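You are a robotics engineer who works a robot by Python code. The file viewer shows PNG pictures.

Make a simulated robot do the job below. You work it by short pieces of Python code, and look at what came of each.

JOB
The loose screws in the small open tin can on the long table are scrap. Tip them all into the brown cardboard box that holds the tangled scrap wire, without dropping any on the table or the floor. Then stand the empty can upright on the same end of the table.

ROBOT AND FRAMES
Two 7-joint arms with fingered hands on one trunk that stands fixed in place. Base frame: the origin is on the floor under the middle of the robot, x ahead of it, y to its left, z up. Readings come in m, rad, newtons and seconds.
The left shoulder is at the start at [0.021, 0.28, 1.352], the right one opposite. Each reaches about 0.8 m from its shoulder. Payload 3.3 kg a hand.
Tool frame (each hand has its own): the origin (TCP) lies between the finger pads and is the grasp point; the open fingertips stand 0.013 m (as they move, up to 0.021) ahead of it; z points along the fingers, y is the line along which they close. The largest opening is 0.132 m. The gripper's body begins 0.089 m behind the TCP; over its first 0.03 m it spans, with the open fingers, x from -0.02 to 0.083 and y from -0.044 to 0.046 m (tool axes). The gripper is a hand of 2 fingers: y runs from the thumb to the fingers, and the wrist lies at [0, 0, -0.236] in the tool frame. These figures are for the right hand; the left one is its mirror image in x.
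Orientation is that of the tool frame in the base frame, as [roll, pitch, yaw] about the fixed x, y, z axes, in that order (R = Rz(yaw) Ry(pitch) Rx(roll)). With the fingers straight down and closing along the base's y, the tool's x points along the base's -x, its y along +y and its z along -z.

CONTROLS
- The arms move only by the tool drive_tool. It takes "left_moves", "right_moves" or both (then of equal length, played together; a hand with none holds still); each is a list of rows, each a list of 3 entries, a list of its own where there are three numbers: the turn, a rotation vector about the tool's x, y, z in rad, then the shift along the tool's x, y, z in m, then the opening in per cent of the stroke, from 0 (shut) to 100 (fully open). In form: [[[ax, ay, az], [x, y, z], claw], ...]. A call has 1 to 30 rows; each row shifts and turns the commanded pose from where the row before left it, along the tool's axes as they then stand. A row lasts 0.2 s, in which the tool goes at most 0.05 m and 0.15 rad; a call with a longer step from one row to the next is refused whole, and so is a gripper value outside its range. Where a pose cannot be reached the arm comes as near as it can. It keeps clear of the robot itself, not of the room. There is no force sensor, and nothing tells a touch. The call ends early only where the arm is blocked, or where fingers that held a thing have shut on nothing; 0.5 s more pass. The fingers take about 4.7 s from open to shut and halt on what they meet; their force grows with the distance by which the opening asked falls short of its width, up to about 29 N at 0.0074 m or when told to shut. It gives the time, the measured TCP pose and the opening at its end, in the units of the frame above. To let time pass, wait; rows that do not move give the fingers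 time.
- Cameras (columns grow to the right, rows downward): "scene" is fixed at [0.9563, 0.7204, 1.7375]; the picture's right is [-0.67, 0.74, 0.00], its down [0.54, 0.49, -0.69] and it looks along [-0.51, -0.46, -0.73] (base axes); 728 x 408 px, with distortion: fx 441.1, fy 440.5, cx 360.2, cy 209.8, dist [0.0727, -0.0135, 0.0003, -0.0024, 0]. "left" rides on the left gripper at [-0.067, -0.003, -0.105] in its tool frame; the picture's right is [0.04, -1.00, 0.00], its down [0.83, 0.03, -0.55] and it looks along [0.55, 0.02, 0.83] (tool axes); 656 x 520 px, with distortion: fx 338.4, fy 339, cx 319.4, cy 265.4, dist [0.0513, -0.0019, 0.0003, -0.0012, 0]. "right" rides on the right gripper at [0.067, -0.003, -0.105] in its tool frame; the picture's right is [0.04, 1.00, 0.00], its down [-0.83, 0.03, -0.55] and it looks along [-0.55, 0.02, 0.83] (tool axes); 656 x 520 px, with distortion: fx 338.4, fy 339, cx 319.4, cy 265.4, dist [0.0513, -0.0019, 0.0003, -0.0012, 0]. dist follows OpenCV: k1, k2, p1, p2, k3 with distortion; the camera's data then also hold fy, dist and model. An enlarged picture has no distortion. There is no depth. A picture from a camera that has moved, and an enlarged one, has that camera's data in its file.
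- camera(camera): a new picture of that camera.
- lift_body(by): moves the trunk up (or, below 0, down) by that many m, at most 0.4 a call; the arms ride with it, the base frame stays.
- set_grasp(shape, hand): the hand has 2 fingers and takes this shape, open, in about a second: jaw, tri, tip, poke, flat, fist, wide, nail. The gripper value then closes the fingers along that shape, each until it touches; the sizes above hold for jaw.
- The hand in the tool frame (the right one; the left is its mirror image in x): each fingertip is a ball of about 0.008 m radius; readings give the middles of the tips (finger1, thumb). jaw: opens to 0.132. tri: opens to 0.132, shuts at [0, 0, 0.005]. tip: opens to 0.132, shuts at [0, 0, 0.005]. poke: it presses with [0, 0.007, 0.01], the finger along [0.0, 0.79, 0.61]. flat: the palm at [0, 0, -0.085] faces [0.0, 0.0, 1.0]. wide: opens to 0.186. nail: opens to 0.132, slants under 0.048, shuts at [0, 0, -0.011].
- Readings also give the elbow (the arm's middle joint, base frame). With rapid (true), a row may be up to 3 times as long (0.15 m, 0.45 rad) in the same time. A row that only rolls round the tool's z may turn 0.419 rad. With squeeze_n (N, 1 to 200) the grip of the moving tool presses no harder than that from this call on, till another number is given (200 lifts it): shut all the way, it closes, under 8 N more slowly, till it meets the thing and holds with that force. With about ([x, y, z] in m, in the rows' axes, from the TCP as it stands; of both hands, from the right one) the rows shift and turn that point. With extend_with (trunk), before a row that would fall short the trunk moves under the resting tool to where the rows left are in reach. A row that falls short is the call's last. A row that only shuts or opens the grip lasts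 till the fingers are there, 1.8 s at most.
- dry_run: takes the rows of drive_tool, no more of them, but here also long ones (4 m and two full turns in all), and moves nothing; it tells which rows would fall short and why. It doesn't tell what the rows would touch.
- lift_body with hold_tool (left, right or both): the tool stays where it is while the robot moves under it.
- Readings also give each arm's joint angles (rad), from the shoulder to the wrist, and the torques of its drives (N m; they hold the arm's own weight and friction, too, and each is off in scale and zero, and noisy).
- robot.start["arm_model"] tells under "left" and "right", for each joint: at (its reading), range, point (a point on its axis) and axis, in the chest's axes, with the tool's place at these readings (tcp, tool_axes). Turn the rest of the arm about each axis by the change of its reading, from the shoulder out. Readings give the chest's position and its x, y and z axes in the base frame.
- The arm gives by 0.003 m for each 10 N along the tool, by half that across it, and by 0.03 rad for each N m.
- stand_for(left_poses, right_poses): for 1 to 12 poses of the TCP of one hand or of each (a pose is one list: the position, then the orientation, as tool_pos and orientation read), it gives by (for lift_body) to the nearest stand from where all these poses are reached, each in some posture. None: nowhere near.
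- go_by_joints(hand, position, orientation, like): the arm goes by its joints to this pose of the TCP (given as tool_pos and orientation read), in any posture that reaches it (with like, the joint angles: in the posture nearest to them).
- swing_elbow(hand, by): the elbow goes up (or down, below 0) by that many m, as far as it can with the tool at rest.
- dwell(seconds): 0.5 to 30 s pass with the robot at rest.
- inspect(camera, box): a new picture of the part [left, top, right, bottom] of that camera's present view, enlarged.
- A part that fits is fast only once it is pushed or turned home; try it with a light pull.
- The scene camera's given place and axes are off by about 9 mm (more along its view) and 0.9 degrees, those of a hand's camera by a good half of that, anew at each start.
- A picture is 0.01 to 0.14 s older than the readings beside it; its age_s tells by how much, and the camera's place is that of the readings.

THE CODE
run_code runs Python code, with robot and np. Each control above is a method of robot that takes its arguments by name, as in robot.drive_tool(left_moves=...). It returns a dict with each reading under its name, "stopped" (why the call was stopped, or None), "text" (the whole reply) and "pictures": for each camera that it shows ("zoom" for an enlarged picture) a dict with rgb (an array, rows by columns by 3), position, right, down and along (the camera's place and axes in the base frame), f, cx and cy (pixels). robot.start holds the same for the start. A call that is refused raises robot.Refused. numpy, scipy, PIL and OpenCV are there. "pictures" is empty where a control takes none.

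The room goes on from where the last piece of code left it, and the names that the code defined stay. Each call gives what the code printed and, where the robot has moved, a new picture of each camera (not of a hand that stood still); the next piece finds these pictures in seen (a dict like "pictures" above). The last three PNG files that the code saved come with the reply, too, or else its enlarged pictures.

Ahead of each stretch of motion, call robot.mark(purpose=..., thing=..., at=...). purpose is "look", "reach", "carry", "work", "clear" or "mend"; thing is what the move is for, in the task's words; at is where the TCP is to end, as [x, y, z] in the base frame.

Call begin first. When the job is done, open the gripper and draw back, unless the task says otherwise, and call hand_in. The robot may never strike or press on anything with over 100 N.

Request:
begin()

```text
The code runs in /workdir/runs/start0.
time: 0.0
left_tool_pos: [0.3232, 0.4207, 1.1766]
left_orientation: [-3.141, 0.0, 3.14]
left_gripper_width: 0.1314
left_shape: jaw
left_fingertips: [[-0.0001, 0.0732, 0.0049], [0.0001, -0.0744, 0.005]]
left_joint angles: [-0.356, 2.365, 0.307, 2.025, -1.056, 0.569, -2.262]
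left_joint torques: [9.08, 6.81, 3.62, -2.55, 0.04, -0.03, -0.01]
left_elbow: [0.1206, 0.4765, 1.5459]
right_tool_pos: [0.2828, 0.0331, 1.1832]
right_orientation: [-3.14, 0.0, 3.141]
right_gripper_width: 0.1319
right_shape: jaw
right_fingertips: [[-0.0005, 0.0733, 0.0054], [-0.0001, -0.0735, 0.005]]
right_joint angles: [2.093, -0.265, -1.56, 1.517, -1.461, 0.504, 1.813]
right_joint torques: [9.41, 3.02, 3.13, -2.61, 0.04, -0.08, 0.21]
right_elbow: [0.2564, -0.1733, 1.4875]
trunk travel left (down, up): [-0.633, 0.128]
chest position: [0.0044, 0.0024, 1.3516]
chest axes: [[1.0, -0.0002, -0.0058], [0.0002, 1.0, -0.0022], [0.0058, 0.0022, 1.0]]
at 0 s; pictures: scene, right, left
```

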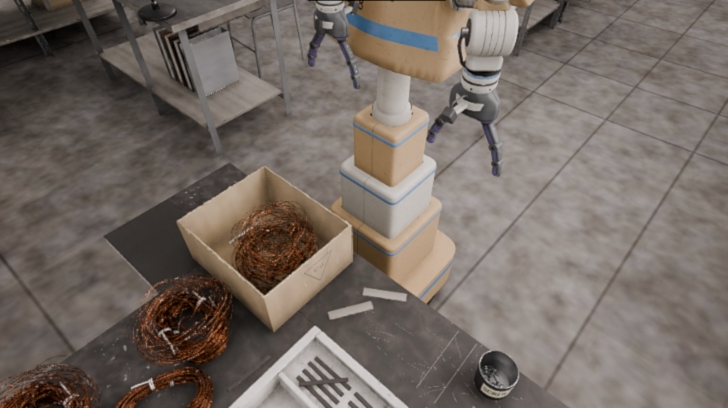

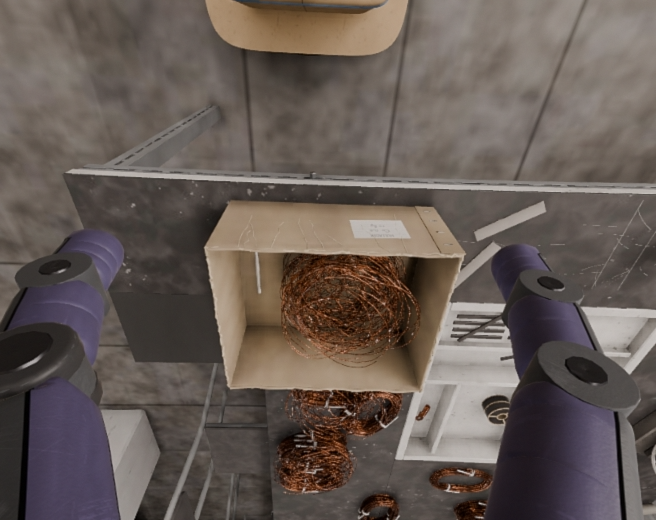

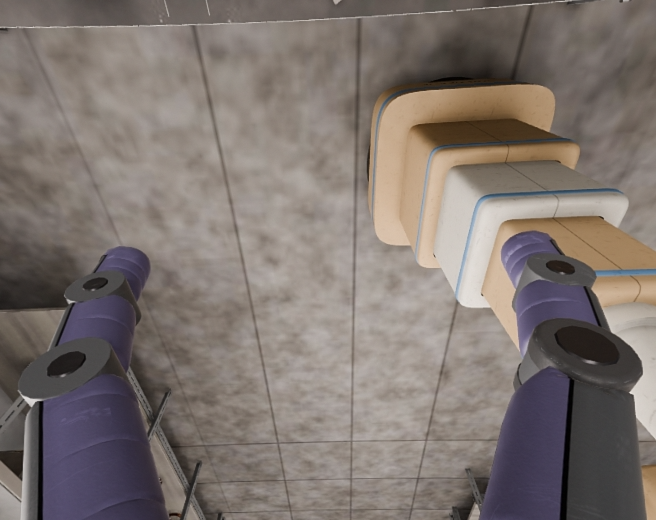

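```python
s=robot.start
for k,v in s.items():
    if k not in('pictures','text'): print(k,v)
for k,p in s['pictures'].items():
    print(k,{a:b for a,b in p.items() if a!='rgb'})
from PIL import Image
z1=robot.inspect(camera='scene',box=[440,330,560,408])
z2=robot.inspect(camera='scene',box=[160,150,380,340])
print(z1['text'])
print({a:b for a,b in z1['pictures']['zoom'].items() if a!='rgb'})
```

```text
stopped None
time 0.0
left_tool_pos [0.3232, 0.4207, 1.1766]
left_orientation [-3.141, 0.0, 3.14]
left_gripper_width 0.1314
left_shape jaw
left_fingertips [[-0.0001, 0.0732, 0.0049], [0.0001, -0.0744, 0.005]]
left_joint angles [-0.356, 2.365, 0.307, 2.025, -1.056, 0.569, -2.262]
left_joint torques [9.08, 6.81, 3.62, -2.55, 0.04, -0.03, -0.01]
left_elbow [0.1206, 0.4765, 1.5459]
right_tool_pos [0.2828, 0.0331, 1.1832]
right_orientation [-3.14, 0.0, 3.141]
right_gripper_width 0.1319
right_shape jaw
right_fingertips [[-0.0005, 0.0733, 0.0054], [-0.0001, -0.0735, 0.005]]
right_joint angles [2.093, -0.265, -1.56, 1.517, -1.461, 0.504, 1.813]
right_joint torques [9.41, 3.02, 3.13, -2.61, 0.04, -0.08, 0.21]
right_elbow [0.2564, -0.1733, 1.4875]
trunk travel left (down, up) [-0.633, 0.128]
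chest position [0.0044, 0.0024, 1.3516]
chest axes [[1.0, -0.0002, -0.0058], [0.0002, 1.0, -0.0022], [0.0058, 0.0022, 1.0]]
arm_model {'left': {'at': [-0.3557, 2.3644, 0.30788, 2.02441, -1.05558, 0.56828, -2.26195], 'range': [[-1.15192, 2.96706], [-0.40143, 2.56563], [-2.56563, 2.56563], [0.03491, 2.51327], [-1.46608, 1.46608], [-2.00713, 2.00713], [-3.00197, 3.00197]], 'point': [[0.0159, 0.2112, 0.0014], [0.0159, 0.2772, 0.0016], [0.0375, 0.3384, 0.0601], [0.1151, 0.4749, 0.1931], [0.2842, 0.3909, 0.1272], [0.3141, 0.4154, 0.0679], [0.3145, 0.4156, 0.0129]], 'axis': [[0.0, -1.0, -0.0022], [0.9384, 0.0008, -0.3455], [-0.2463, -0.6998, -0.6705], [0.0534, 0.681, -0.7304], [-0.6454, -0.5346, -0.5456], [-0.6368, 0.7711, -0.0022], [-0.0082, -0.0039, 1.0]], 'slides': [False, False, False, False, False, False, False], 'tcp': [0.316, 0.4164, -0.1685], 'tool_axes': [[-1.0, 0.0008, -0.0082], [0.0008, 1.0, 0.004], [0.0082, 0.0039, -1.0]]}, 'right': {'at': [2.09248, -0.26477, -1.56102, 1.51721, -1.46136, 0.50423, 1.81287], 'range': [[-1.15192, 2.96706], [-0.40143, 2.56563], [-2.56563, 2.56563], [0.03491, 2.51327], [-1.46608, 1.46608], [-2.00713, 2.00713], [-3.00197, 3.00197]], 'point': [[0.0159, -0.2171, 0.0005], [0.0159, -0.2832, 0.0003], [0.0889, -0.2604, 0.0426], [0.2527, -0.18, 0.1379], [0.2397, 0.0196, 0.133], [0.2734, 0.0279, 0.0713], [0.2738, 0.0281, 0.0163]], 'axis': [[0.0, -1.0, -0.0022], [0.5009, 0.0019, -0.8655], [0.8354, 0.2606, 0.484], [-0.4986, -0.0114, 0.8668], [0.8466, 0.2085, 0.4897], [-0.2396, 0.9709, 0.0008], [0.0072, 0.0026, -1.0]], 'slides': [False, False, False, False, False, False, False], 'tcp': [0.2751, 0.0285, -0.165], 'tool_axes': [[-1.0, 0.0001, -0.0072], [0.0001, 1.0, 0.0026], [0.0072, 0.0026, -1.0]]}}
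scene {'position': array([0.9563, 0.7204, 1.7375]), 'right': array([-0.6715,  0.741 ,  0.    ]), 'down': array([ 0.5397,  0.4892, -0.6851]), 'along': array([-0.5077, -0.4601, -0.7284]), 'f': 441.1, 'cx': 360.2, 'cy': 209.8, 'fy': 440.5, 'dist': array([ 0.0727, -0.0135,  0.0003, -0.0024,  0.    ]), 'model': 'radial', 'age_s': 0.114}
right {'position': array([0.2155, 0.0312, 1.2887]), 'right': array([-0.0423,  0.9991, -0.0023]), 'down': array([0.8342, 0.0365, 0.5502]), 'along': array([ 0.5498,  0.0213, -0.835 ]), 'f': 338.4, 'cx': 319.4, 'cy': 265.4, 'fy': 339.0, 'dist': array([ 0.0513, -0.0019,  0.0003, -0.0012,  0.    ]), 'model': 'radial', 'age_s': 0.13}
left {'position': array([0.3902, 0.4188, 1.2825]), 'right': array([-4.130e-02, -9.991e-01, -6.000e-04]), 'down': array([-0.8329,  0.0341,  0.5523]), 'along': array([-0.5518,  0.0233, -0.8337]), 'f': 338.4, 'cx': 319.4, 'cy': 265.4, 'fy': 339.0, 'dist': array([ 0.0513, -0.0019,  0.0003, -0.0012,  0.    ]), 'model': 'radial', 'age_s': 0.132}
5.30 times; it has an f, cx and cy of its own
{'position': array([0.9563, 0.7204, 1.7375]), 'right': array([-0.6715,  0.741 ,  0.    ]), 'down': array([ 0.5397,  0.4892, -0.6851]), 'along': array([-0.5077, -0.4601, -0.7284]), 'f': 2338.0, 'cx': -366.4, 'cy': -627.5, 'age_s': 0.114}
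at 0 s; pictures: 002_zoom.png, 003_zoom.png
```

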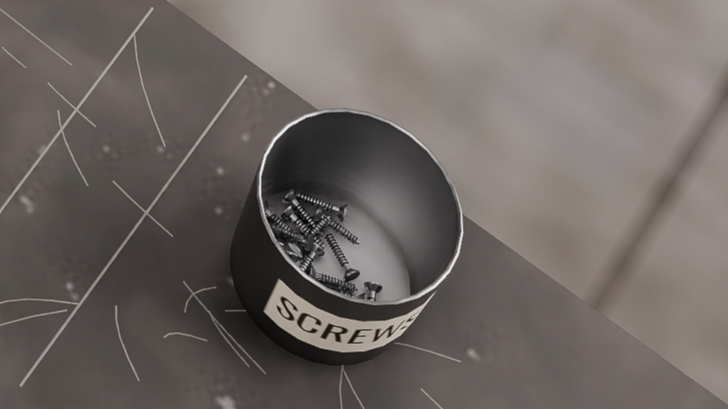

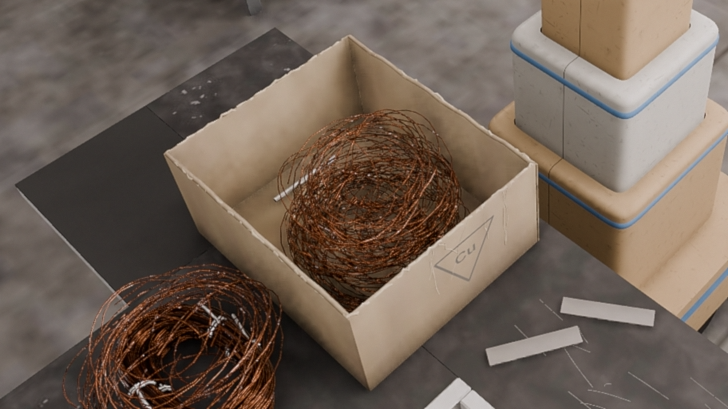

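```python
import cv2
from scipy.spatial.transform import Rotation as Rot
def ray(p,u,v):
    if p.get('dist') is not None and np.any(p.get('dist')):
        K=np.array([[p['f'],0,p['cx']],[0,p.get('fy',p['f']),p['cy']],[0,0,1]])
        x,y=cv2.undistortPoints(np.array([[[u,v]]],float),K,np.array(p['dist']))[0,0]
    else:
        x=(u-p['cx'])/p['f'];y=(v-p['cy'])/p.get('fy',p['f'])
    d=x*np.array(p['right'])+y*np.array(p['down'])+np.array(p['along'])
    return np.array(p['position']),d/np.linalg.norm(d)
def tri(*rs):
    A=np.zeros((3,3));b=np.zeros(3)
    for o,d in rs:
        M=np.eye(3)-np.outer(d,d);A+=M;b+=M@o
    X=np.linalg.solve(A,b)
    return X,[round(float(np.linalg.norm(np.cross(X-o,d))),4) for o,d in rs]
def onz(r,z):
    o,d=r;return o+d*(z-o[2])/d[2]
def proj(p,X):
    q=np.array(X)-p['position'];c=np.array([q@p['right'],q@p['down'],q@p['along']])
    K=np.array([[p['f'],0,p['cx']],[0,p.get('fy',p['f']),p['cy']],[0,0,1]])
    d=p.get('dist'); d=np.zeros(5) if d is None else np.array(d)
    return cv2.projectPoints(c[None],np.zeros(3),np.zeros(3),K,d)[0][0,0]
Z1=z1['pictures']['zoom'];Z2=z2['pictures']['zoom'];R0=s['pictures']['right'];S0=s['pictures']['scene'];L0=s['pictures']['left']
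for n,a,b in [('rim xmin ymin',(348,35),(206,248)),('rim xmin ymax',(537,163),(464,255)),('rim xmax ymax',(351,315),(421,391)),('rim xmax ymin',(165,153),(229,387)),('bot xmin ymax',(538,240),(434,207)),('table corner',(276,27),(65,173)),('strip',(655,310),(543,201)),('strip',(562,297),(474,232))]:
    print(n,*tri(ray(Z2,*a),ray(R0,*b)))
z3=robot.inspect(camera='right',box=[180,180,500,420])
z4=robot.inspect(camera='scene',box=[300,260,620,408])
z5=robot.inspect(camera='right',box=[420,160,656,360])
```

```text
rim xmin ymin [ 0.44144301 -0.10594948  0.91830466] [0.0028, 0.0028]
rim xmin ymax [0.43698672 0.22380918 0.91707118] [0.0011, 0.0011]
rim xmax ymax [0.7099974  0.22439372 0.91774193] [0.0014, 0.0014]
rim xmax ymin [ 0.7152116  -0.10369839  0.9173513 ] [0.0016, 0.0016]
bot xmin ymax [0.43638896 0.22481708 0.77052946] [0.003, 0.003]
table corner [ 0.40975473 -0.35545741  0.76648561] [0.0041, 0.0041]
strip [0.41917717 0.39554747 0.77004104] [0.0013, 0.0013]
strip [0.47899703 0.3030718  0.77034811] [0.0027, 0.0027]
at 0 s; pictures: 004_zoom.png, 005_zoom.png, 006_zoom.png
```

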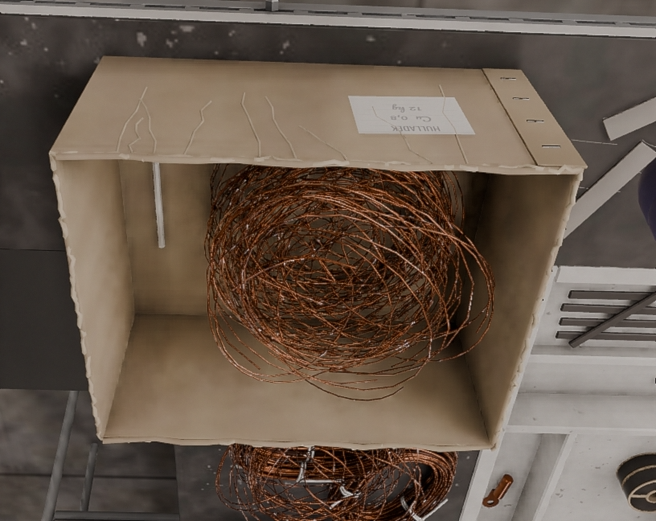

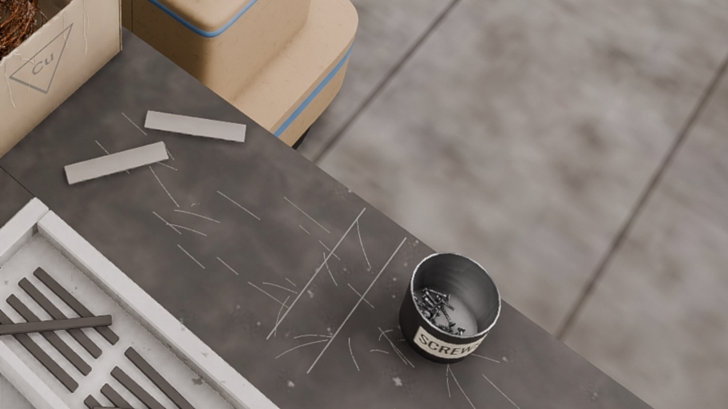

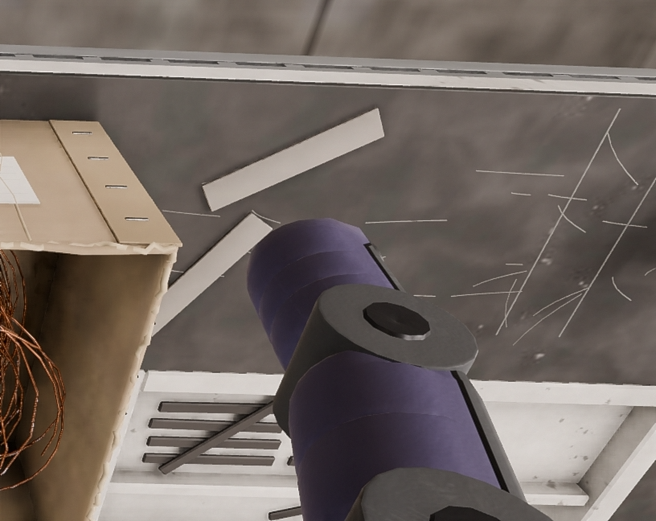

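```python
from scipy.optimize import least_squares
Z4=z4['pictures']['zoom'];Z5=z5['pictures']['zoom']
for a,b in [((364,208),(620,109)),((268,338),(497,333)),((308,372),(560,336))]:
    print(tri(ray(Z4,*a),ray(Z5,*b)))
im=Image.fromarray(Z1['rgb']).crop((200,90,500,390)).resize((1200,1200),Image.LANCZOS);im.save('can.png')
rim=[(259,185),(300,117),(345,110),(400,129),(440,168),(462,225),(440,281),(390,304),(340,297),(290,262),(265,220)]
bot=[(234,283),(245,308),(290,350),(340,365),(375,357)]
for zt in (0.76,0.768,0.776):
    def f(p):
        cx,cy,r,h=p
        return [np.hypot(*(onz(ray(Z1,*q),zt+h)[:2]-[cx,cy]))-r for q in rim]+[np.hypot(*(onz(ray(Z1,*q),zt)[:2]-[cx,cy]))-r for q in bot]
    o=least_squares(f,[.45,.7,.04,.06]);print(zt,o.x,np.round(o.fun,4))
for q in [(167,0),(728,402)]: print(onz(ray(Z1,*q),.768))
for q in [(35,198),(275,408)]: print(onz(ray(Z4,*q),.80))
for q in [(0,28),(300,20),(620,2)]: print(onz(ray(L0,*q),.768))
```

```text
(array([0.41427753, 0.54818045, 0.76723325]), [0.0019, 0.0019])
(array([0.58942466, 0.55579742, 0.76617938]), [0.0014, 0.0014])
(array([0.58976125, 0.60256826, 0.76667349]), [0.0015, 0.0015])
0.76 [0.4636577  0.66750425 0.0399214  0.06350055] [-0.0005  0.0006  0.0003 -0.0002 -0.0006  0.0005  0.0002  0.0003  0.0004
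 -0.0001 -0.0005 -0.0001  0.0003  0.0001  0.0001 -0.0008]
0.768 [0.46768955 0.66793715 0.03959468 0.06298086] [-0.0005  0.0006  0.0003 -0.0002 -0.0006  0.0005  0.0002  0.0003  0.0004
 -0.0001 -0.0005 -0.0001  0.0003  0.0001  0.0001 -0.0008]
0.776 [0.47172141 0.66837006 0.03926796 0.06246116] [-0.0005  0.0006  0.0003 -0.0002 -0.0006  0.0005  0.0002  0.0003  0.0004
 -0.0001 -0.0005 -0.0001  0.0003  0.0001  0.0001 -0.0008]
[0.40788215 0.55063114 0.768     ]
[0.40628776 0.81655978 0.768     ]
[0.64858138 0.30004621 0.8       ]
[0.64805594 0.60236438 0.8       ]
[0.40504194 0.80012123 0.768     ]
[0.40652946 0.44171459 0.768     ]
[0.40064114 0.06955274 0.768     ]
at 0 s; pictures: can.png
```

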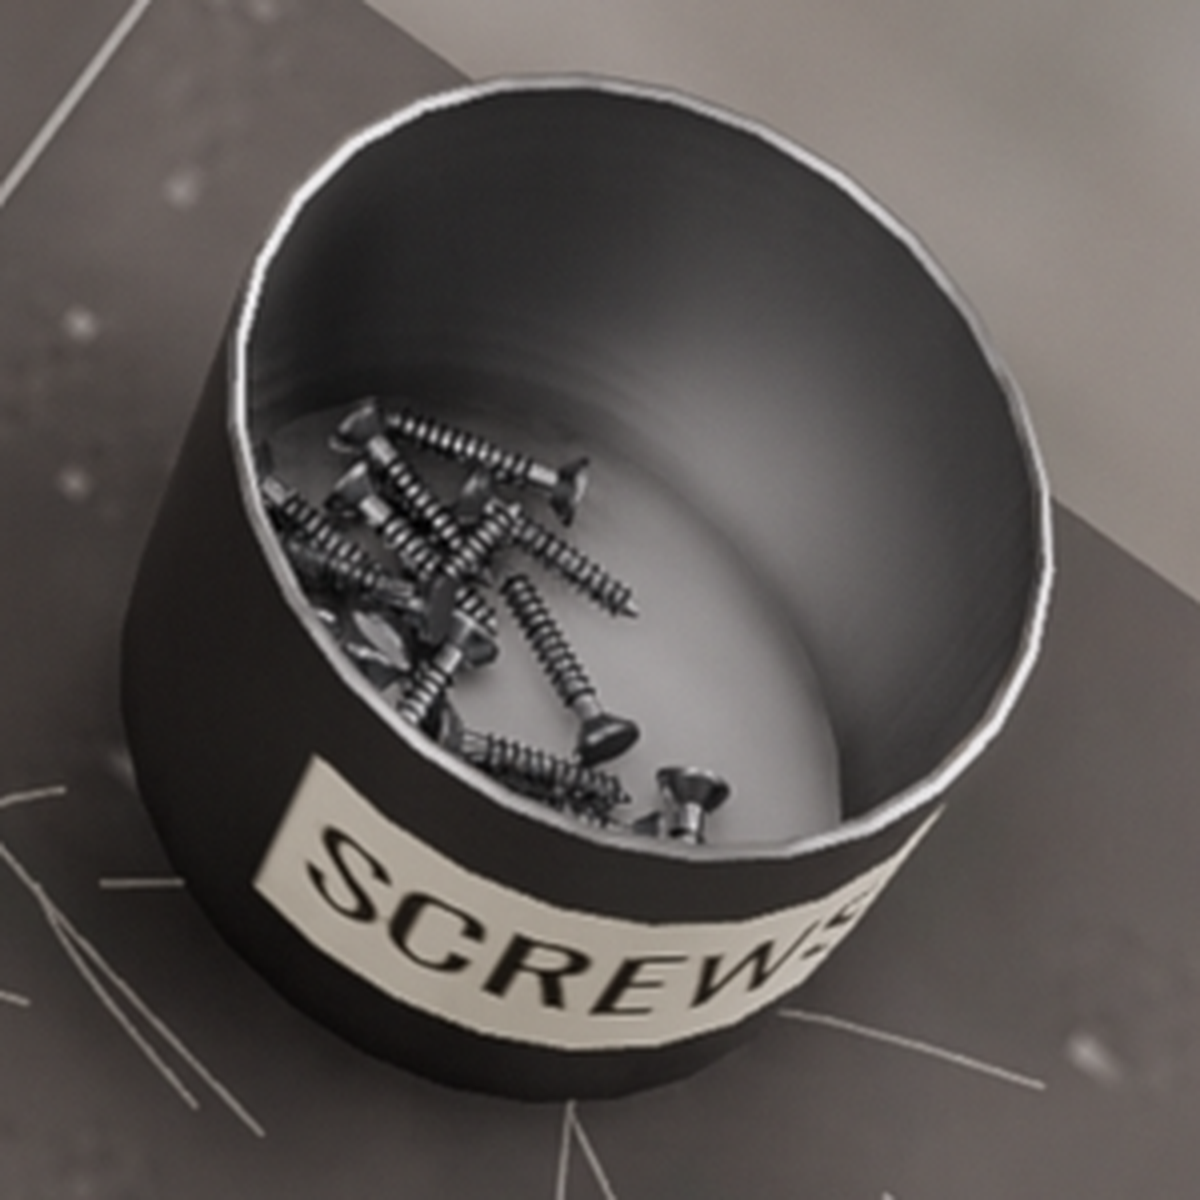

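```python
z6=robot.inspect(camera='scene',box=[380,0,580,190])
z7=robot.inspect(camera='scene',box=[270,0,410,100])
AM=s['arm_model']['left']
def fk(q,full=False):
    Rm=np.eye(3);t=np.zeros(3);pts=[]
    for i in range(7):
        p=np.array(AM['point'][i]);a=np.array(AM['axis'][i]);a=a/np.linalg.norm(a)
        pts.append(Rm@p+t)
        Ri=Rot.from_rotvec(a*(q[i]-AM['at'][i])).as_matrix()
        t=Rm@(p-Ri@p)+t;Rm=Rm@Ri
    P=Rm@np.array(AM['tcp'])+t;RR=Rm@np.array(AM['tool_axes']).T
    return (P,RR,pts) if full else (P,RR)
def ori(yaw,pitch,roll):
    # heading yaw, pitch down, roll about tool z (deg); camera on top at roll 0
    B=np.array([[0,0,1],[0,1,0],[-1,0,0]],float)
    return Rot.from_euler('z',yaw,degrees=True).as_matrix()@Rot.from_euler('y',pitch,degrees=True).as_matrix()@B@Rot.from_euler('z',roll,degrees=True).as_matrix()
lo,hi=np.array(AM['range']).T
CH=np.array(s['chest position']);CA=np.array(s['chest axes']).T
def ik(P,Rm,dz,q0,w=1e-3):
    def f(q):
        p,r=fk(q);p=CA@p+CH+[0,0,dz];r=CA@r
        return np.r_[p-P,0.3*Rot.from_matrix(r@Rm.T).as_rotvec(),w*(q-q0)]
    o=least_squares(f,np.clip(q0,lo+1e-3,hi-1e-3),bounds=(lo,hi))
    return o.x,np.linalg.norm(o.fun[:6])
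rng=np.random.default_rng(0)
def sols(P,Rm,dz,n=25):
    out=[]
    for i in range(n):
        q,e=ik(np.array(P),Rm,dz,rng.uniform(lo,hi))
        if e<2e-3:
            el=CA@fk(q,True)[2][3]+CH+[0,0,dz]
            out.append((el[2],q,el))
    out.sort(key=lambda a:a[0])
    for _,q,el in out[::max(1,len(out)//6)]: print('  ',np.round(q,2),np.round(el,2))
np.set_printoptions(suppress=True,precision=4,linewidth=150)
print(fk(np.zeros(7),True))
for dz in(-0.15,-0.25):
    print('grasp',dz);sols([.467,.668,.80],ori(20,20,0),dz)
    print('pour',dz);sols([.58,.09,.99],ori(-40,10,135),dz)
```

```text
(array([ 0.0184,  0.2789, -0.7948]), array([[-0.    ,  1.    ,  0.0029],
       [ 1.    ,  0.    ,  0.0021],
       [ 0.0021,  0.003 , -1.    ]]), [array([0.0159, 0.2112, 0.0014]), array([0.0159, 0.2772, 0.0016]), array([ 0.0162,  0.2773, -0.0858]), array([ 0.0452,  0.2778, -0.2895]), array([ 0.0174,  0.2783, -0.4876]), array([ 0.0176,  0.2784, -0.5583]), array([ 0.0178,  0.2785, -0.6134])])
grasp -0.15
   [ 0.43  0.25  1.42  0.95 -0.79 -0.48  1.06] [0.14 0.38 0.95]
   [ 0.01  0.58  0.42  1.08 -0.3  -0.02  2.03] [0.05 0.45 0.97]
   [ 0.15  1.06 -0.82  1.06  0.45 -0.08  3.  ] [0.06 0.52 1.05]
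   [ 0.45  1.13 -1.42  1.01  0.62 -0.19 -3.  ] [0.09 0.53 1.07]
   [ 0.73  1.12 -1.93  0.98  0.72 -0.31 -2.78] [0.11 0.53 1.08]
   [ 1.22  0.5   2.57  1.07  0.37 -1.12 -1.21] [0.24 0.43 1.1 ]
pour -0.15
   [ 0.51  0.34 -0.41  1.63 -0.53 -0.34 -0.15] [0.18 0.37 0.97]
   [ 0.53 -0.4   0.63  1.53 -1.18 -0.81 -0.85] [0.18 0.18 0.98]
   [ 1.1   0.69 -1.54  1.66  0.16 -0.26  0.43] [0.24 0.44 1.09]
   [ 1.32  0.67 -1.89  1.65  0.35 -0.29  0.59] [0.26 0.44 1.13]
   [ 1.56  0.56 -2.32  1.63  0.59 -0.36  0.8 ] [0.28 0.42 1.18]
   [ 1.73 -0.4   2.45  1.49  1.32 -1.12  1.8 ] [0.3  0.18 1.22]
   [ 1.73 -0.4   2.45  1.49  1.32 -1.12  1.8 ] [0.3  0.18 1.22]
grasp -0.25
   [ 0.26  0.33  1.06  1.41 -0.81 -0.57  1.7 ] [0.1  0.4  0.85]
   [ 0.15  0.4   0.92  1.42 -0.72 -0.48  1.85] [0.08 0.41 0.85]
   [ 0.39  0.25  1.24  1.39 -0.89 -0.68  1.53] [0.13 0.38 0.85]
   [ 0.5   0.2   1.39  1.38 -0.94 -0.78  1.37] [0.16 0.37 0.86]
   [ 0.9   0.13  1.87  1.39 -0.87 -1.13  0.74] [0.24 0.34 0.92]
   [-0.27  1.26 -0.22  1.48  0.22 -0.25  2.96] [0.02 0.55 1.  ]
   [-0.23  1.3  -0.3   1.48  0.26 -0.26  3.  ] [0.03 0.56 1.01]
   [ 1.38  0.25  2.11  1.47  0.38 -1.3  -0.84] [0.29 0.38 1.03]
   [ 1.69  0.73  2.57  1.37  0.96 -0.9  -2.03] [0.23 0.49 1.1 ]
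pour -0.25
   [ 0.64 -0.01  0.1   1.73 -1.1  -0.71 -0.14] [0.22 0.28 0.88]
   [ 0.64  0.1  -0.04  1.74 -1.   -0.65 -0.05] [0.22 0.31 0.89]
   [ 0.74 -0.4   0.63  1.66 -1.41 -1.   -0.44] [0.22 0.18 0.91]
   [ 1.    0.66 -0.95  1.8  -0.37 -0.4   0.45] [0.23 0.44 0.98]
   [ 1.28  0.75 -1.4   1.81 -0.13 -0.37  0.62] [0.24 0.46 1.04]
   [ 1.42  0.76 -1.61  1.81 -0.02 -0.37  0.7 ] [0.25 0.46 1.07]
at 0 s; pictures: 007_zoom.png, 008_zoom.png
```

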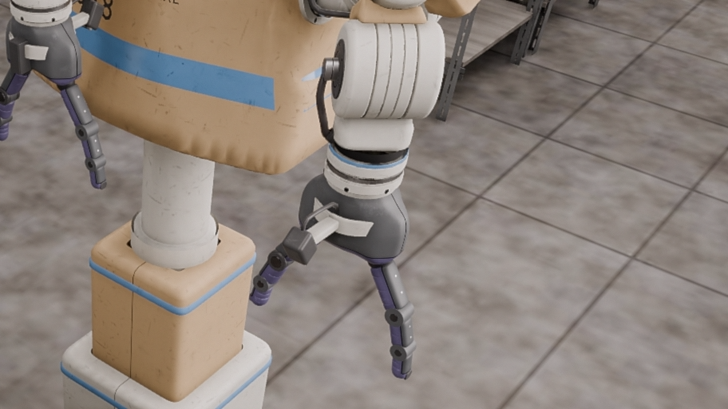

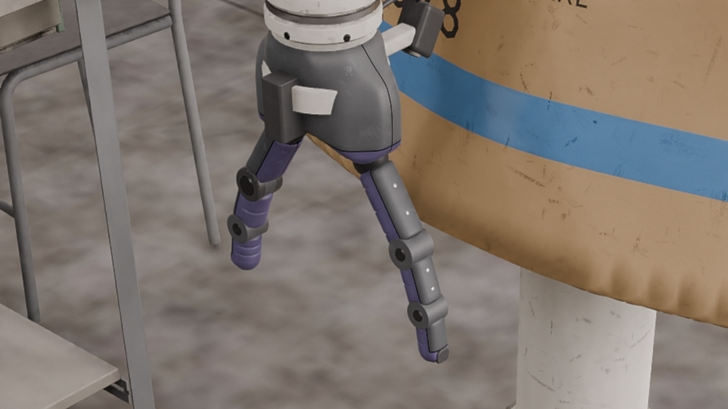

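```python
Z3=z3['pictures']['zoom'];Z6=z6['pictures']['zoom'];Z7=z7['pictures']['zoom']
print('wire',tri(ray(Z3,330,275),ray(Z2,368,200)))
def onx(r,x):
    o,d=r;return o+d*(x-o[0])/d[0]
tp=np.array(s['right_tool_pos'])
for q in [(57,267),(550,283),(20,348),(586,369)]:
    print(q,onx(ray(R0,*q),tp[0]-0.011)-tp)
for q in [(243,183),(236,228),(243,260),(399,252),(417,315),(432,350)]:
    print(q,onx(ray(Z7,*q),tp[0]+0.011)-tp)
for dz in(-0.15,-0.2):
    print('pre',dz);sols([.37,.65,.85],ori(12,15,180),dz)
    print('grasp',dz);sols([.467,.668,.797],ori(12,15,180),dz)
    print('pour0',dz);sols([.55,.04,1.0],ori(-45,15,180),dz)
    print('pour',dz);sols([.575,.06,.98],ori(-45,10,20),dz)
```

```text
wire (array([0.5779, 0.08  , 0.8593]), [0.0007, 0.0007])
(57, 267) [-0.011  -0.0721  0.0256]
(550, 283) [-0.011   0.067   0.0248]
(20, 348) [-0.011  -0.0609  0.0547]
(586, 369) [-0.011   0.0567  0.0559]
(243, 183) [ 0.011  -0.0693  0.0568]
(236, 228) [ 0.011  -0.0787  0.0262]
(243, 260) [ 0.011  -0.075   0.0074]
(399, 252) [0.011  0.0521 0.0586]
(417, 315) [0.011  0.0647 0.0261]
(432, 350) [0.011  0.0757 0.0091]
pre -0.15
   [-0.23  0.42  0.98  1.4  -0.8   0.01 -1.24] [-0.02  0.42  0.95]
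   [ 2.7   2.57 -2.46  1.45 -0.42  0.15 -0.96] [-0.06  0.45  0.98]
   [ 0.98  0.44  2.07  1.3   1.15 -1.76  1.62] [0.22 0.43 1.05]
   [ 1.11  0.38  2.31  1.47  0.15 -1.73  2.36] [0.25 0.41 1.07]
   [-0.47  1.3  -0.62  1.38  0.86 -0.02 -0.07] [-0.    0.56  1.11]
   [ 2.97  1.78  2.08  1.35  0.98 -0.1   0.03] [0.02 0.56 1.12]
   [ 0.66  1.36 -2.17  1.29  1.19 -0.28  0.2 ] [0.06 0.56 1.13]
grasp -0.15
   [ 0.18  0.59  0.68  0.69 -0.67  0.2  -1.53] [0.08 0.46 0.98]
   [ 0.12  0.63  0.49  0.76 -0.51  0.28 -1.31] [0.07 0.46 0.98]
   [ 0.35  0.54  1.2   0.48 -0.92 -0.11 -2.05] [0.11 0.45 0.98]
   [ 0.04  0.8  -0.05  0.85 -0.02  0.37 -0.75] [0.06 0.49 1.  ]
   [ 0.19  0.95 -0.81  0.76  0.52  0.28 -0.15] [0.07 0.5  1.02]
   [ 0.49  0.95 -1.71  0.54  0.87 -0.    0.43] [0.11 0.5  1.03]
   [ 0.72  0.9  -2.56  0.44  0.94 -0.46  0.95] [0.13 0.5  1.04]
pour0 -0.15
   [ 0.47 -0.03 -0.04  1.68 -0.95 -0.66 -1.1 ] [0.18 0.27 0.95]
   [ 0.48  0.06 -0.15  1.69 -0.88 -0.61 -1.03] [0.18 0.29 0.96]
   [ 0.74  0.49 -0.83  1.74 -0.42 -0.41 -0.61] [0.21 0.4  1.02]
   [ 0.93  0.59 -1.15  1.75 -0.23 -0.38 -0.45] [0.23 0.42 1.06]
   [ 1.17  0.64 -1.51  1.75 -0.03 -0.36 -0.29] [0.25 0.43 1.1 ]
   [ 1.42  0.61 -1.89  1.75  0.18 -0.37 -0.12] [0.27 0.42 1.15]
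   [ 1.79  0.36 -2.57  1.73  0.59 -0.47  0.23] [0.3  0.37 1.24]
pour -0.15
   [ 0.46 -0.01  0.02  1.5  -0.89 -0.45  1.51] [0.17 0.28 0.95]
   [ 0.47  0.08 -0.12  1.52 -0.8  -0.39  1.6 ] [0.18 0.3  0.96]
   [ 0.49  0.18 -0.26  1.54 -0.7  -0.33  1.71] [0.18 0.33 0.96]
   [ 0.69  0.48 -0.81  1.58 -0.31 -0.2   2.05] [0.2  0.4  1.01]
   [ 1.18  0.62 -1.69  1.58  0.22 -0.18  2.5 ] [0.25 0.43 1.1 ]
   [ 1.7  -0.4   2.48  1.4   1.3  -1.08 -2.48] [0.3  0.18 1.21]
pre -0.2
   [ 2.67  2.57 -2.32  1.62 -0.53  0.02 -0.88] [-0.07  0.46  0.94]
   [ 0.87  0.35  1.71  1.42  1.47 -1.98  1.69] [0.22 0.41 0.98]
   [ 0.93  0.33  1.79  1.49  1.25 -1.92  1.81] [0.23 0.4  0.99]
   [-0.87  0.98  0.42  1.64  0.2   0.08 -0.44] [-0.08  0.53  1.03]
   [-0.99  1.15  0.27  1.63  0.47  0.03 -0.28] [-0.06  0.55  1.07]
   [ 2.69  1.59  2.3   1.54  1.03 -0.18  0.06] [0.03 0.57 1.12]
   [ 1.    1.55 -2.34  1.54  1.06 -0.2   0.08] [0.03 0.57 1.12]
grasp -0.2
   [ 0.1   0.54  0.8   1.03 -0.72 -0.02 -1.39] [0.06 0.45 0.92]
   [ 0.03  0.6   0.64  1.06 -0.59  0.06 -1.24] [0.05 0.46 0.92]
   [-0.12  0.83  0.17  1.13 -0.14  0.19 -0.76] [0.02 0.5  0.96]
   [-0.08  1.05 -0.34  1.12  0.28  0.17 -0.35] [0.03 0.53 1.  ]
   [ 0.02  1.13 -0.64  1.1   0.45  0.12 -0.18] [0.05 0.54 1.01]
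   [ 0.59  1.21 -1.7   1.    0.8  -0.09  0.25] [0.09 0.54 1.04]
   [ 0.92  1.16 -2.32  0.94  0.95 -0.27  0.48] [0.12 0.54 1.05]
pour0 -0.2
   [ 0.59  0.04 -0.1   1.75 -1.04 -0.71 -0.85] [0.21 0.29 0.93]
   [ 0.6   0.08 -0.16  1.76 -1.   -0.68 -0.82] [0.21 0.3  0.93]
   [ 0.61 -0.38  0.41  1.69 -1.36 -0.98 -1.17] [0.2  0.18 0.94]
   [ 0.95  0.57 -0.96  1.81 -0.45 -0.45 -0.37] [0.24 0.42 1.02]
   [ 1.09  0.63 -1.18  1.82 -0.32 -0.43 -0.27] [0.25 0.43 1.05]
   [ 1.26  0.66 -1.44  1.83 -0.18 -0.41 -0.17] [0.26 0.44 1.08]
   [ 1.46  0.66 -1.73  1.83 -0.03 -0.4  -0.05] [0.27 0.44 1.12]
   [ 1.96  0.38 -2.57  1.81  0.5  -0.46  0.34] [0.29 0.37 1.23]
pour -0.2
   [ 0.54  0.02 -0.01  1.6  -0.95 -0.53  1.7 ] [0.19 0.28 0.92]
   [ 0.54 -0.08  0.12  1.59 -1.04 -0.6   1.61] [0.19 0.26 0.92]
   [ 0.57  0.19 -0.24  1.63 -0.79 -0.43  1.85] [0.2  0.33 0.93]
   [ 0.62 -0.4   0.59  1.53 -1.28 -0.87  1.32] [0.2  0.18 0.94]
   [ 0.69  0.43 -0.61  1.66 -0.52 -0.32  2.08] [0.21 0.38 0.96]
   [ 0.88  0.58 -0.98  1.68 -0.28 -0.26  2.27] [0.23 0.42 1.  ]
   [ 1.5   0.63 -2.    1.68  0.31 -0.27  2.73] [0.27 0.43 1.12]
   [ 1.86 -0.4   2.53  1.51  1.36 -0.99 -2.51] [0.29 0.18 1.21]
   [ 1.86 -0.4   2.53  1.51  1.36 -0.99 -2.51] [0.29 0.18 1.21]
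   [ 1.86 -0.4   2.53  1.51  1.36 -0.99 -2.51] [0.29 0.18 1.21]
   [ 1.86 -0.4   2.53  1.51  1.36 -0.99 -2.51] [0.29 0.18 1.21]
at 0 s; pictures: none, as the robot has not moved
```

```python
DZ=-0.18
Rg=ori(12,15,180)
can=np.array([.467,.668,.797])
pre=can-0.11*Rg[:,2]+[0,0,0.015]
q0=np.array(s['left_joint angles'])
qp,e=ik(pre,Rg,DZ,np.array([-0.6,1.1,0.0,1.55,0.3,0.1,-0.45]));print(pre,qp,e)
for t in np.linspace(0,1,11):
    p,r,pts=fk(q0+(qp-q0)*t,True);off=CH+[0,0,DZ]
    p=CA@p+off;r=CA@r
    print(round(t,1),p,'tips',p+r@[0,.08,.013],p+r@[0,-.08,.013],'cam',p+r@[-.083,0,-.1],'el',CA@pts[3]+off)
def pose(P,Rm): return [float(v) for v in list(P)+list(Rot.from_matrix(Rm).as_euler('xyz'))]
print(robot.stand_for(left_poses=[pose(pre,Rg),pose(can,Rg),pose([.55,.04,1.0],ori(-45,15,180)),pose([.575,.06,.97],ori(-45,10,20))])['text'])
```

```text
[0.3631 0.6459 0.8405] [-0.8313  1.0342  0.192   1.5614  0.3997  0.105  -0.3895] 2.9945120518762514e-06
0.0 [0.3189 0.4185 1.0001] tips [0.319  0.4985 0.9873] [0.3189 0.3385 0.9869] cam [0.4019 0.4182 1.1001] el [0.1208 0.4776 1.3631]
0.1 [0.3487 0.3985 0.977 ] tips [0.334  0.473  0.9487] [0.366  0.3194 0.9798] cam [0.4199 0.4341 1.0798] el [0.1186 0.5044 1.3319]
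0.2 [0.3782 0.3852 0.9611] tips [0.3493 0.4475 0.918 ] [0.4126 0.3144 0.9803] cam [0.4314 0.4553 1.0568] el [0.1123 0.5271 1.2985]
0.3 [0.4065 0.382  0.9504] tips [0.3659 0.4254 0.8953] [0.4558 0.3271 0.9839] cam [0.4355 0.4804 1.0302] el [0.1016 0.5454 1.2637]
0.4 [0.4316 0.3908 0.9422] tips [0.3838 0.4101 0.8797] [0.4917 0.3584 0.9859] cam [0.4313 0.5075 0.9993] el [0.0868 0.559  1.2285]
0.5 [0.451  0.4124 0.9339] tips [0.4019 0.405  0.8698] [0.516  0.4068 0.982 ] cam [0.4187 0.5345 0.9647] el [0.0681 0.5675 1.1937]
0.6 [0.4618 0.4463 0.9231] tips [0.4183 0.4125 0.8636] [0.5245 0.4684 0.9694] cam [0.3978 0.5593 0.9275] el [0.0458 0.5708 1.1602]
0.7 [0.4608 0.4903 0.9083] tips [0.4296 0.4341 0.8588] [0.514  0.5376 0.947 ] cam [0.3695 0.5808 0.8893] el [0.0203 0.5689 1.1289]
0.8 [0.4452 0.541  0.889 ] tips [0.4319 0.4694 0.8535] [0.4825 0.6079 0.9157] cam [0.3345 0.5982 0.8519] el [-0.0076  0.5618  1.1006]
0.9 [0.4129 0.5945 0.8658] tips [0.4206 0.5162 0.8463] [0.4302 0.6728 0.8778] cam [0.2937 0.6116 0.817 ] el [-0.0372  0.5496  1.0757]
1.0 [0.3631 0.6459 0.8405] tips [0.392  0.5703 0.8371] [0.3587 0.7268 0.8371] cam [0.2476 0.6214 0.7862] el [-0.0677  0.5326  1.0549]
by: -0.3
at 0 s; pictures: scene
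```

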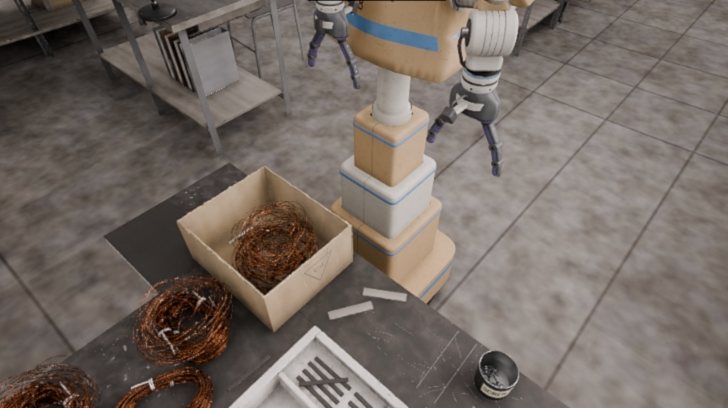

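```python
for n,p in [('pre',pose(pre,Rg)),('can',pose(can,Rg)),('can+.03',pose(can+[0,0,.03],Rg)),('can+.06',pose(can+[0,0,.06],Rg)),('can+.1',pose(can+[0,0,.1],Rg)),('can+.15',pose(can+[0,0,.15],Rg)),('can+.18',pose(can+[0,0,.18],Rg)),('can+.21',pose(can+[0,0,.21],Rg)),('p0',pose([.55,.04,1.0],ori(-45,15,180))),('p1',pose([.575,.06,.97],ori(-45,10,20)))]:
    print(n,robot.stand_for(left_poses=[p])['text'])
```

```text
pre by: -0.2
can by: -0.3
can+.03 by: -0.3
can+.06 by: -0.3
can+.1 by: -0.2
can+.15 by: -0.2
can+.18 by: -0.2
can+.21 by: -0.1
p0 by: -0.1
p1 by: -0.2
at 0 s; pictures: scene
```

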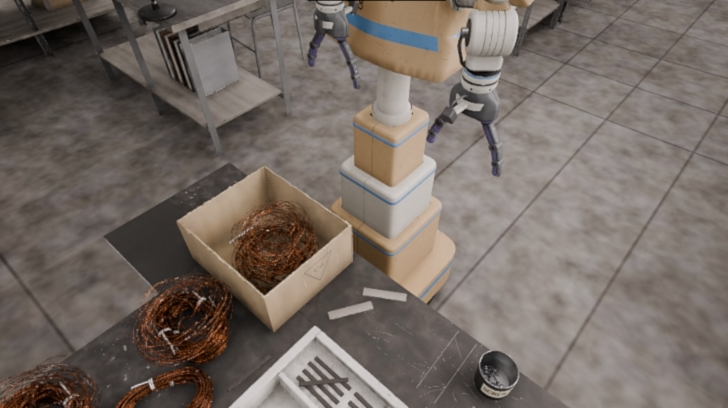

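```python
from scipy.spatial.transform import Slerp
def cur(r,h='left'):
    return np.array(r[h+'_tool_pos']),Rot.from_euler('xyz',r[h+'_orientation']).as_matrix()
def rows_from(P,Rm,poses):
    rows=[]
    for p,r,g in poses:
        rows.append([[float(v) for v in Rot.from_matrix(Rm.T@r).as_rotvec()],[float(v) for v in Rm.T@(np.array(p)-P)],float(g)])
        P,Rm=np.array(p),r
    return rows
P,Rm=cur(s)
for d in (0.18,0.22):
    u=np.array([0,0,d])
    mids=[]
    for t in (.25,.5,.75):
        p,r=fk(q0+(qp-q0)*t);mids.append((CA@p+CH,Rot.from_matrix(CA@r).as_matrix(),100))
    ps=mids+[(pre+u,Rg,100),(can+u,Rg,100),(can+u+[0,0,.1],Rg,100),(np.array([.56,.35,1.0])+u,ori(-18,15,180),100),(np.array([.55,.04,1.0])+u,ori(-45,15,180),100),(np.array([.56,.04,.98])+u,ori(-45,12,90),100),(np.array([.575,.06,.97])+u,ori(-45,10,20),100)]
    print(d,robot.dry_run(left_moves=rows_from(P,Rm,ps))['text'])
```

```text
0.18 every row is in reach
left fingertips at the last pose, as now bent (base frame): [[0.629, 0.102, 1.176], [0.524, 0.01, 1.126]]
0.22 every row is in reach
left fingertips at the last pose, as now bent (base frame): [[0.629, 0.102, 1.216], [0.524, 0.01, 1.166]]
at 0 s; pictures: scene
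```

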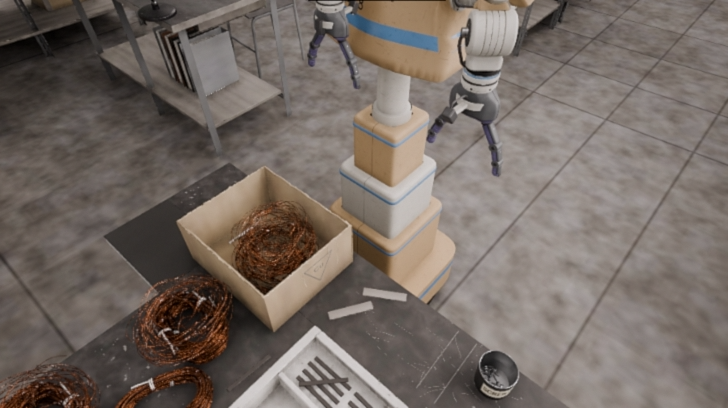

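```python
robot.mark(purpose='reach',thing='small open tin can',at=[float(v) for v in can])
r=robot.lift_body(by=-0.18);print(r['text'])
def ease(n,a=0.2):
    t=(np.arange(n)+.5)/n
    v=np.minimum(1,np.minimum(t,1-t)/a);c=np.cumsum(v);return c/c[-1]
def seg(P,Rm,P1,R1,n,g0,g1=None,a=0.2):
    g1=g0 if g1 is None else g1
    sl=Slerp([0,1],Rot.from_matrix([Rm,R1]))
    return [(P+(np.array(P1)-P)*t,sl(min(t,1)).as_matrix(),g0+(g1-g0)*t) for t in ease(n,a)]
def mx(rows): return max(np.linalg.norm(a[0]) for a in rows),max(np.linalg.norm(a[1]) for a in rows),len(rows)
P,Rm=cur(r)
ps=seg(P,Rm,pre,Rg,26,100)
print(mx(rows_from(P,Rm,ps)))
for p,rr,g in ps[::3]: print(p,'z',rr[:,2],'cam',p+rr@[-.083,0,-.1],'tips',p+rr@[0,.08,.013],p+rr@[0,-.08,.013])
rest=[(can,Rg,100),(can+[0,0,.1],Rg,100),(np.array([.56,.35,1.0]),ori(-18,15,180),100),(np.array([.55,.04,1.0]),ori(-45,15,180),100),(np.array([.56,.04,.98]),ori(-45,12,90),100),(np.array([.575,.06,.97]),ori(-45,10,20),100)]
print(robot.dry_run(left_moves=rows_from(P,Rm,ps[1::2]+rest))['text'])
```

```text
time: 2.8
left_tool_pos: [0.3236, 0.4213, 0.9981]
left_orientation: [-3.14, -0.002, 3.14]
left_gripper_width: 0.1314
left_shape: jaw
left_fingertips: [[-0.0001, 0.0732, 0.0049], [0.0001, -0.0744, 0.005]]
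left_joint angles: [-0.262, 2.47, 0.141, 2.061, -0.871, 0.599, -2.218]
left_joint torques: [8.11, 5.91, 3.44, -3.15, 0.11, -0.15, -0.04]
left_elbow: [0.1188, 0.4569, 1.3826]
right_tool_pos: [0.2832, 0.0339, 1.0038]
right_orientation: [-3.14, 0.0, 3.141]
right_gripper_width: 0.1319
right_shape: jaw
right_fingertips: [[-0.0005, 0.0733, 0.0054], [-0.0001, -0.0735, 0.005]]
right_joint angles: [2.122, -0.264, -1.546, 1.541, -1.464, 0.503, 1.84]
right_joint torques: [8.82, 2.88, 3.11, -2.77, 0.14, -0.09, 0.17]
right_elbow: [0.2642, -0.1775, 1.3081]
trunk travel left (down, up): [-0.453, 0.308]
chest position: [0.01, 0.0024, 1.1725]
chest axes: [[0.9994, -0.0001, -0.0351], [0.0, 1.0, -0.002], [0.0351, 0.002, 0.9994]]
(np.float64(0.14298198996874587), np.float64(0.013323247317933462), 26)
[0.3238 0.4223 0.9974] z [-0.0028  0.0068 -1.    ] cam [0.4071 0.4206 1.0971] tips [0.3247 0.5024 0.9849] [0.3227 0.3424 0.9838]
[0.3265 0.4379 0.9864] z [-0.0043  0.1324 -0.9912] cam [0.4087 0.4103 1.0833] tips [0.3405 0.5177 0.9839] [0.3124 0.3616 0.9632]
[0.332  0.4688 0.9647] z [ 0.0528  0.3665 -0.9289] cam [0.3996 0.394  1.0467] tips [0.3707 0.5383 0.9804] [0.2946 0.4089 0.925 ]
[0.3376 0.5012 0.942 ] z [ 0.1881  0.5549 -0.8104] cam [0.375 0.39  0.998] tips [0.397  0.5478 0.9716] [0.2832 0.4691 0.8913]
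[0.3433 0.5336 0.9193] z [ 0.3763  0.6516 -0.6586] cam [0.3406 0.4059 0.9432] tips [0.4143 0.549  0.9553] [0.2822 0.5352 0.8661]
[0.349  0.566  0.8966] z [ 0.5832  0.6393 -0.5011] cam [0.3035 0.4446 0.8882] tips [0.4204 0.5476 0.9302] [0.2928 0.601  0.8498]
[0.3547 0.5984 0.8738] z [ 0.7715  0.5202 -0.3663] cam [0.2715 0.5049 0.8388] tips [0.4153 0.5497 0.8969] [0.3142 0.6606 0.8413]
[0.3602 0.6293 0.8521] z [ 0.9024  0.3263 -0.2814] cam [0.252  0.5781 0.8014] tips [0.4017 0.5601 0.859 ] [0.342 0.707 0.838]
[0.3629 0.6449 0.8412] z [ 0.9428  0.2089 -0.2597] cam [0.2477 0.6186 0.787 ] tips [0.3926 0.5695 0.8385] [0.3577 0.7257 0.8372]
left hand would fall short: row 8, 9, 10, 11, 12, 13, 14, 15, 16, 17, 18, 19 (row 8: joint 2, 5 at its end (1 is at the shoulder); short by 0.01 m and 0.122 rad; another posture of the arm reaches the last pose; with extend_with the robot looks for a place from which the rows are in reach)
left fingertips at the last pose, as now bent (base frame): [[0.629, 0.102, 0.995], [0.524, 0.009, 0.944]]
at 3 s; pictures: scene, right, left
```

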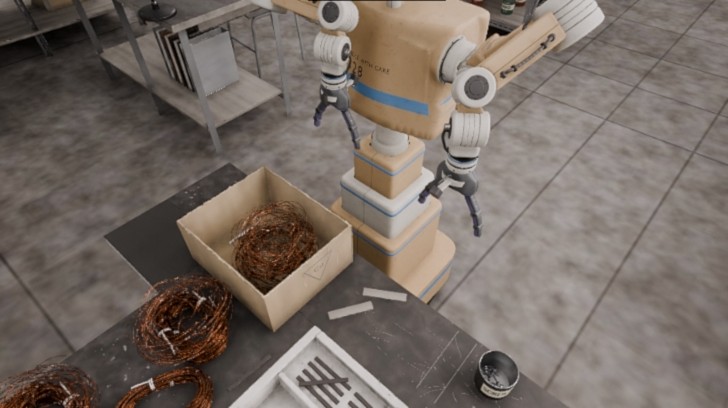

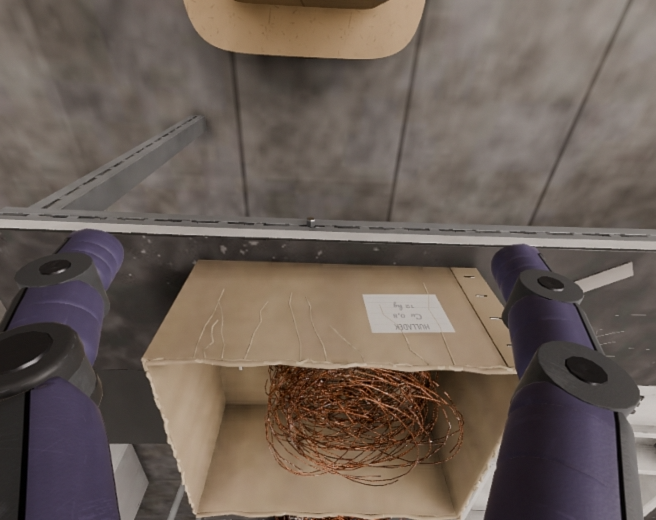

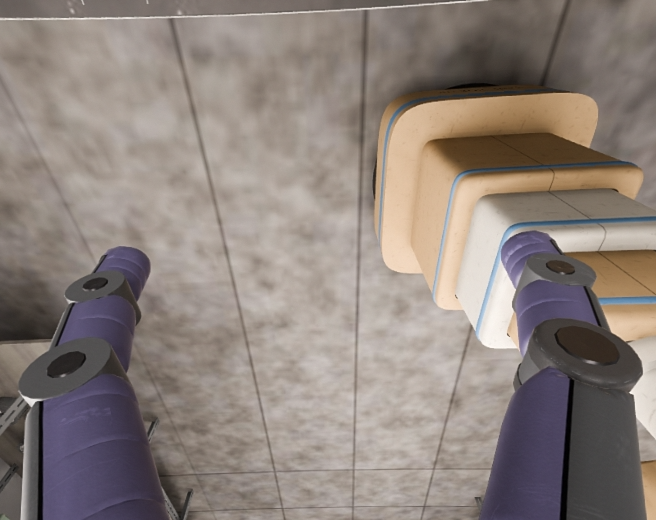

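```python
CH=np.array(r['chest position']);CA=np.array(r['chest axes']).T
q0=np.array(r['left_joint angles'])
pre=can-0.115*Rg[:,2]+[0,0,0.025]
qp,e=ik(pre,Rg,0,np.array([-0.6,1.1,0.0,1.55,0.3,0.1,-0.45]));print(pre,qp,e)
for t in np.linspace(0,1,11):
    p,rr,pts=fk(q0+(qp-q0)*t,True)
    p=CA@p+CH;rr=CA@rr
    print(round(t,1),p,'tips',p+rr@[0,.08,.013],p+rr@[0,-.08,.013],'cam',p+rr@[-.083,0,-.1],'el',CA@pts[3]+CH)
```

```text
[0.3583 0.6449 0.8518] [-0.8998  1.0249  0.2809  1.619   0.3946  0.098  -0.3892] 4.402627694860978e-06
0.0 [0.3191 0.4193 1.0012] tips [0.3191 0.4993 0.9884] [0.3191 0.3393 0.9881] cam [0.402  0.4191 1.1013] el [0.1197 0.4577 1.3854]
0.1 [0.3487 0.3925 0.9766] tips [0.3356 0.4672 0.948 ] [0.3642 0.313  0.9797] cam [0.4212 0.427  1.0788] el [0.1233 0.4887 1.353 ]
0.2 [0.3776 0.3721 0.9602] tips [0.3511 0.4351 0.9167] [0.409 0.3   0.98 ] cam [0.4341 0.4408 1.055 ] el [0.1214 0.5155 1.3173]
0.3 [0.4054 0.3622 0.9502] tips [0.3672 0.4069 0.8944] [0.4516 0.3051 0.9845] cam [0.4399 0.46   1.0284] el [0.1138 0.5375 1.2797]
0.4 [0.4308 0.3657 0.9435] tips [0.3845 0.3868 0.8805] [0.4886 0.3305 0.9881] cam [0.4376 0.4834 0.9984] el [0.1005 0.5541 1.2413]
0.5 [0.4514 0.3844 0.9372] tips [0.4025 0.3786 0.8729] [0.5154 0.3757 0.9861] cam [0.4266 0.5089 0.9651] el [0.0815 0.5652 1.2036]
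0.6 [0.4638 0.418  0.9285] tips [0.4191 0.3856 0.8691] [0.527  0.4375 0.9752] cam [0.4066 0.5347 0.9295] el [0.0574 0.5704 1.1679]
0.7 [0.4641 0.4649 0.9154] tips [0.4309 0.4094 0.8665] [0.5189 0.5103 0.9541] cam [0.3777 0.5595 0.8931] el [0.0288 0.5697 1.1352]
0.8 [0.4485 0.5216 0.8974] tips [0.4331 0.45   0.8627] [0.4879 0.5874 0.9236] cam [0.3406 0.5822 0.8577] el [-0.0033  0.563   1.1066]
0.9 [0.4139 0.5835 0.8754] tips [0.4202 0.5049 0.8566] [0.4325 0.6615 0.8869] cam [0.2955 0.6025 0.8253] el [-0.0379  0.5506  1.083 ]
1.0 [0.3583 0.6449 0.8518] tips [0.3873 0.5693 0.8484] [0.354  0.7258 0.8484] cam [0.2428 0.6204 0.7975] el [-0.0737  0.5326  1.0649]
at 3 s; pictures: none, as the robot has not moved
```

```python
robot.mark(purpose='reach',thing='small open tin can',at=[float(v) for v in pre])
pp=pose(pre,Rg)
r=robot.go_by_joints(hand='left',position=pp[:3],orientation=pp[3:],like=[float(v) for v in qp]);print(r['text'])
```

```text
time: 6.2
left_tool_pos: [0.3586, 0.6438, 0.851]
left_orientation: [3.127, -1.309, 0.222]
left_gripper_width: 0.1314
left_shape: jaw
left_fingertips: [[-0.0001, 0.0732, 0.0049], [0.0001, -0.0744, 0.005]]
left_joint angles: [-0.927, 1.004, 0.326, 1.653, 0.37, 0.093, -0.407]
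left_joint torques: [0.78, 6.31, 5.18, 1.71, 1.51, 0.32, -0.06]
left_elbow: [-0.0815, 0.5308, 1.0654]
right_tool_pos: [0.2811, 0.0325, 1.0026]
right_orientation: [-3.139, 0.0, 3.141]
right_gripper_width: 0.1319
right_shape: jaw
right_fingertips: [[-0.0005, 0.0733, 0.0054], [-0.0001, -0.0735, 0.005]]
right_joint angles: [2.122, -0.26, -1.548, 1.539, -1.464, 0.503, 1.834]
right_joint torques: [9.08, 3.22, 2.9, -2.77, 0.08, -0.01, 0.25]
right_elbow: [0.2648, -0.1781, 1.3052]
trunk travel left (down, up): [-0.453, 0.308]
chest position: [0.0097, 0.0032, 1.1709]
chest axes: [[0.9994, -0.0001, -0.0344], [0.0, 1.0, -0.0028], [0.0344, 0.0028, 0.9994]]
at 6 s; pictures: scene, left
```

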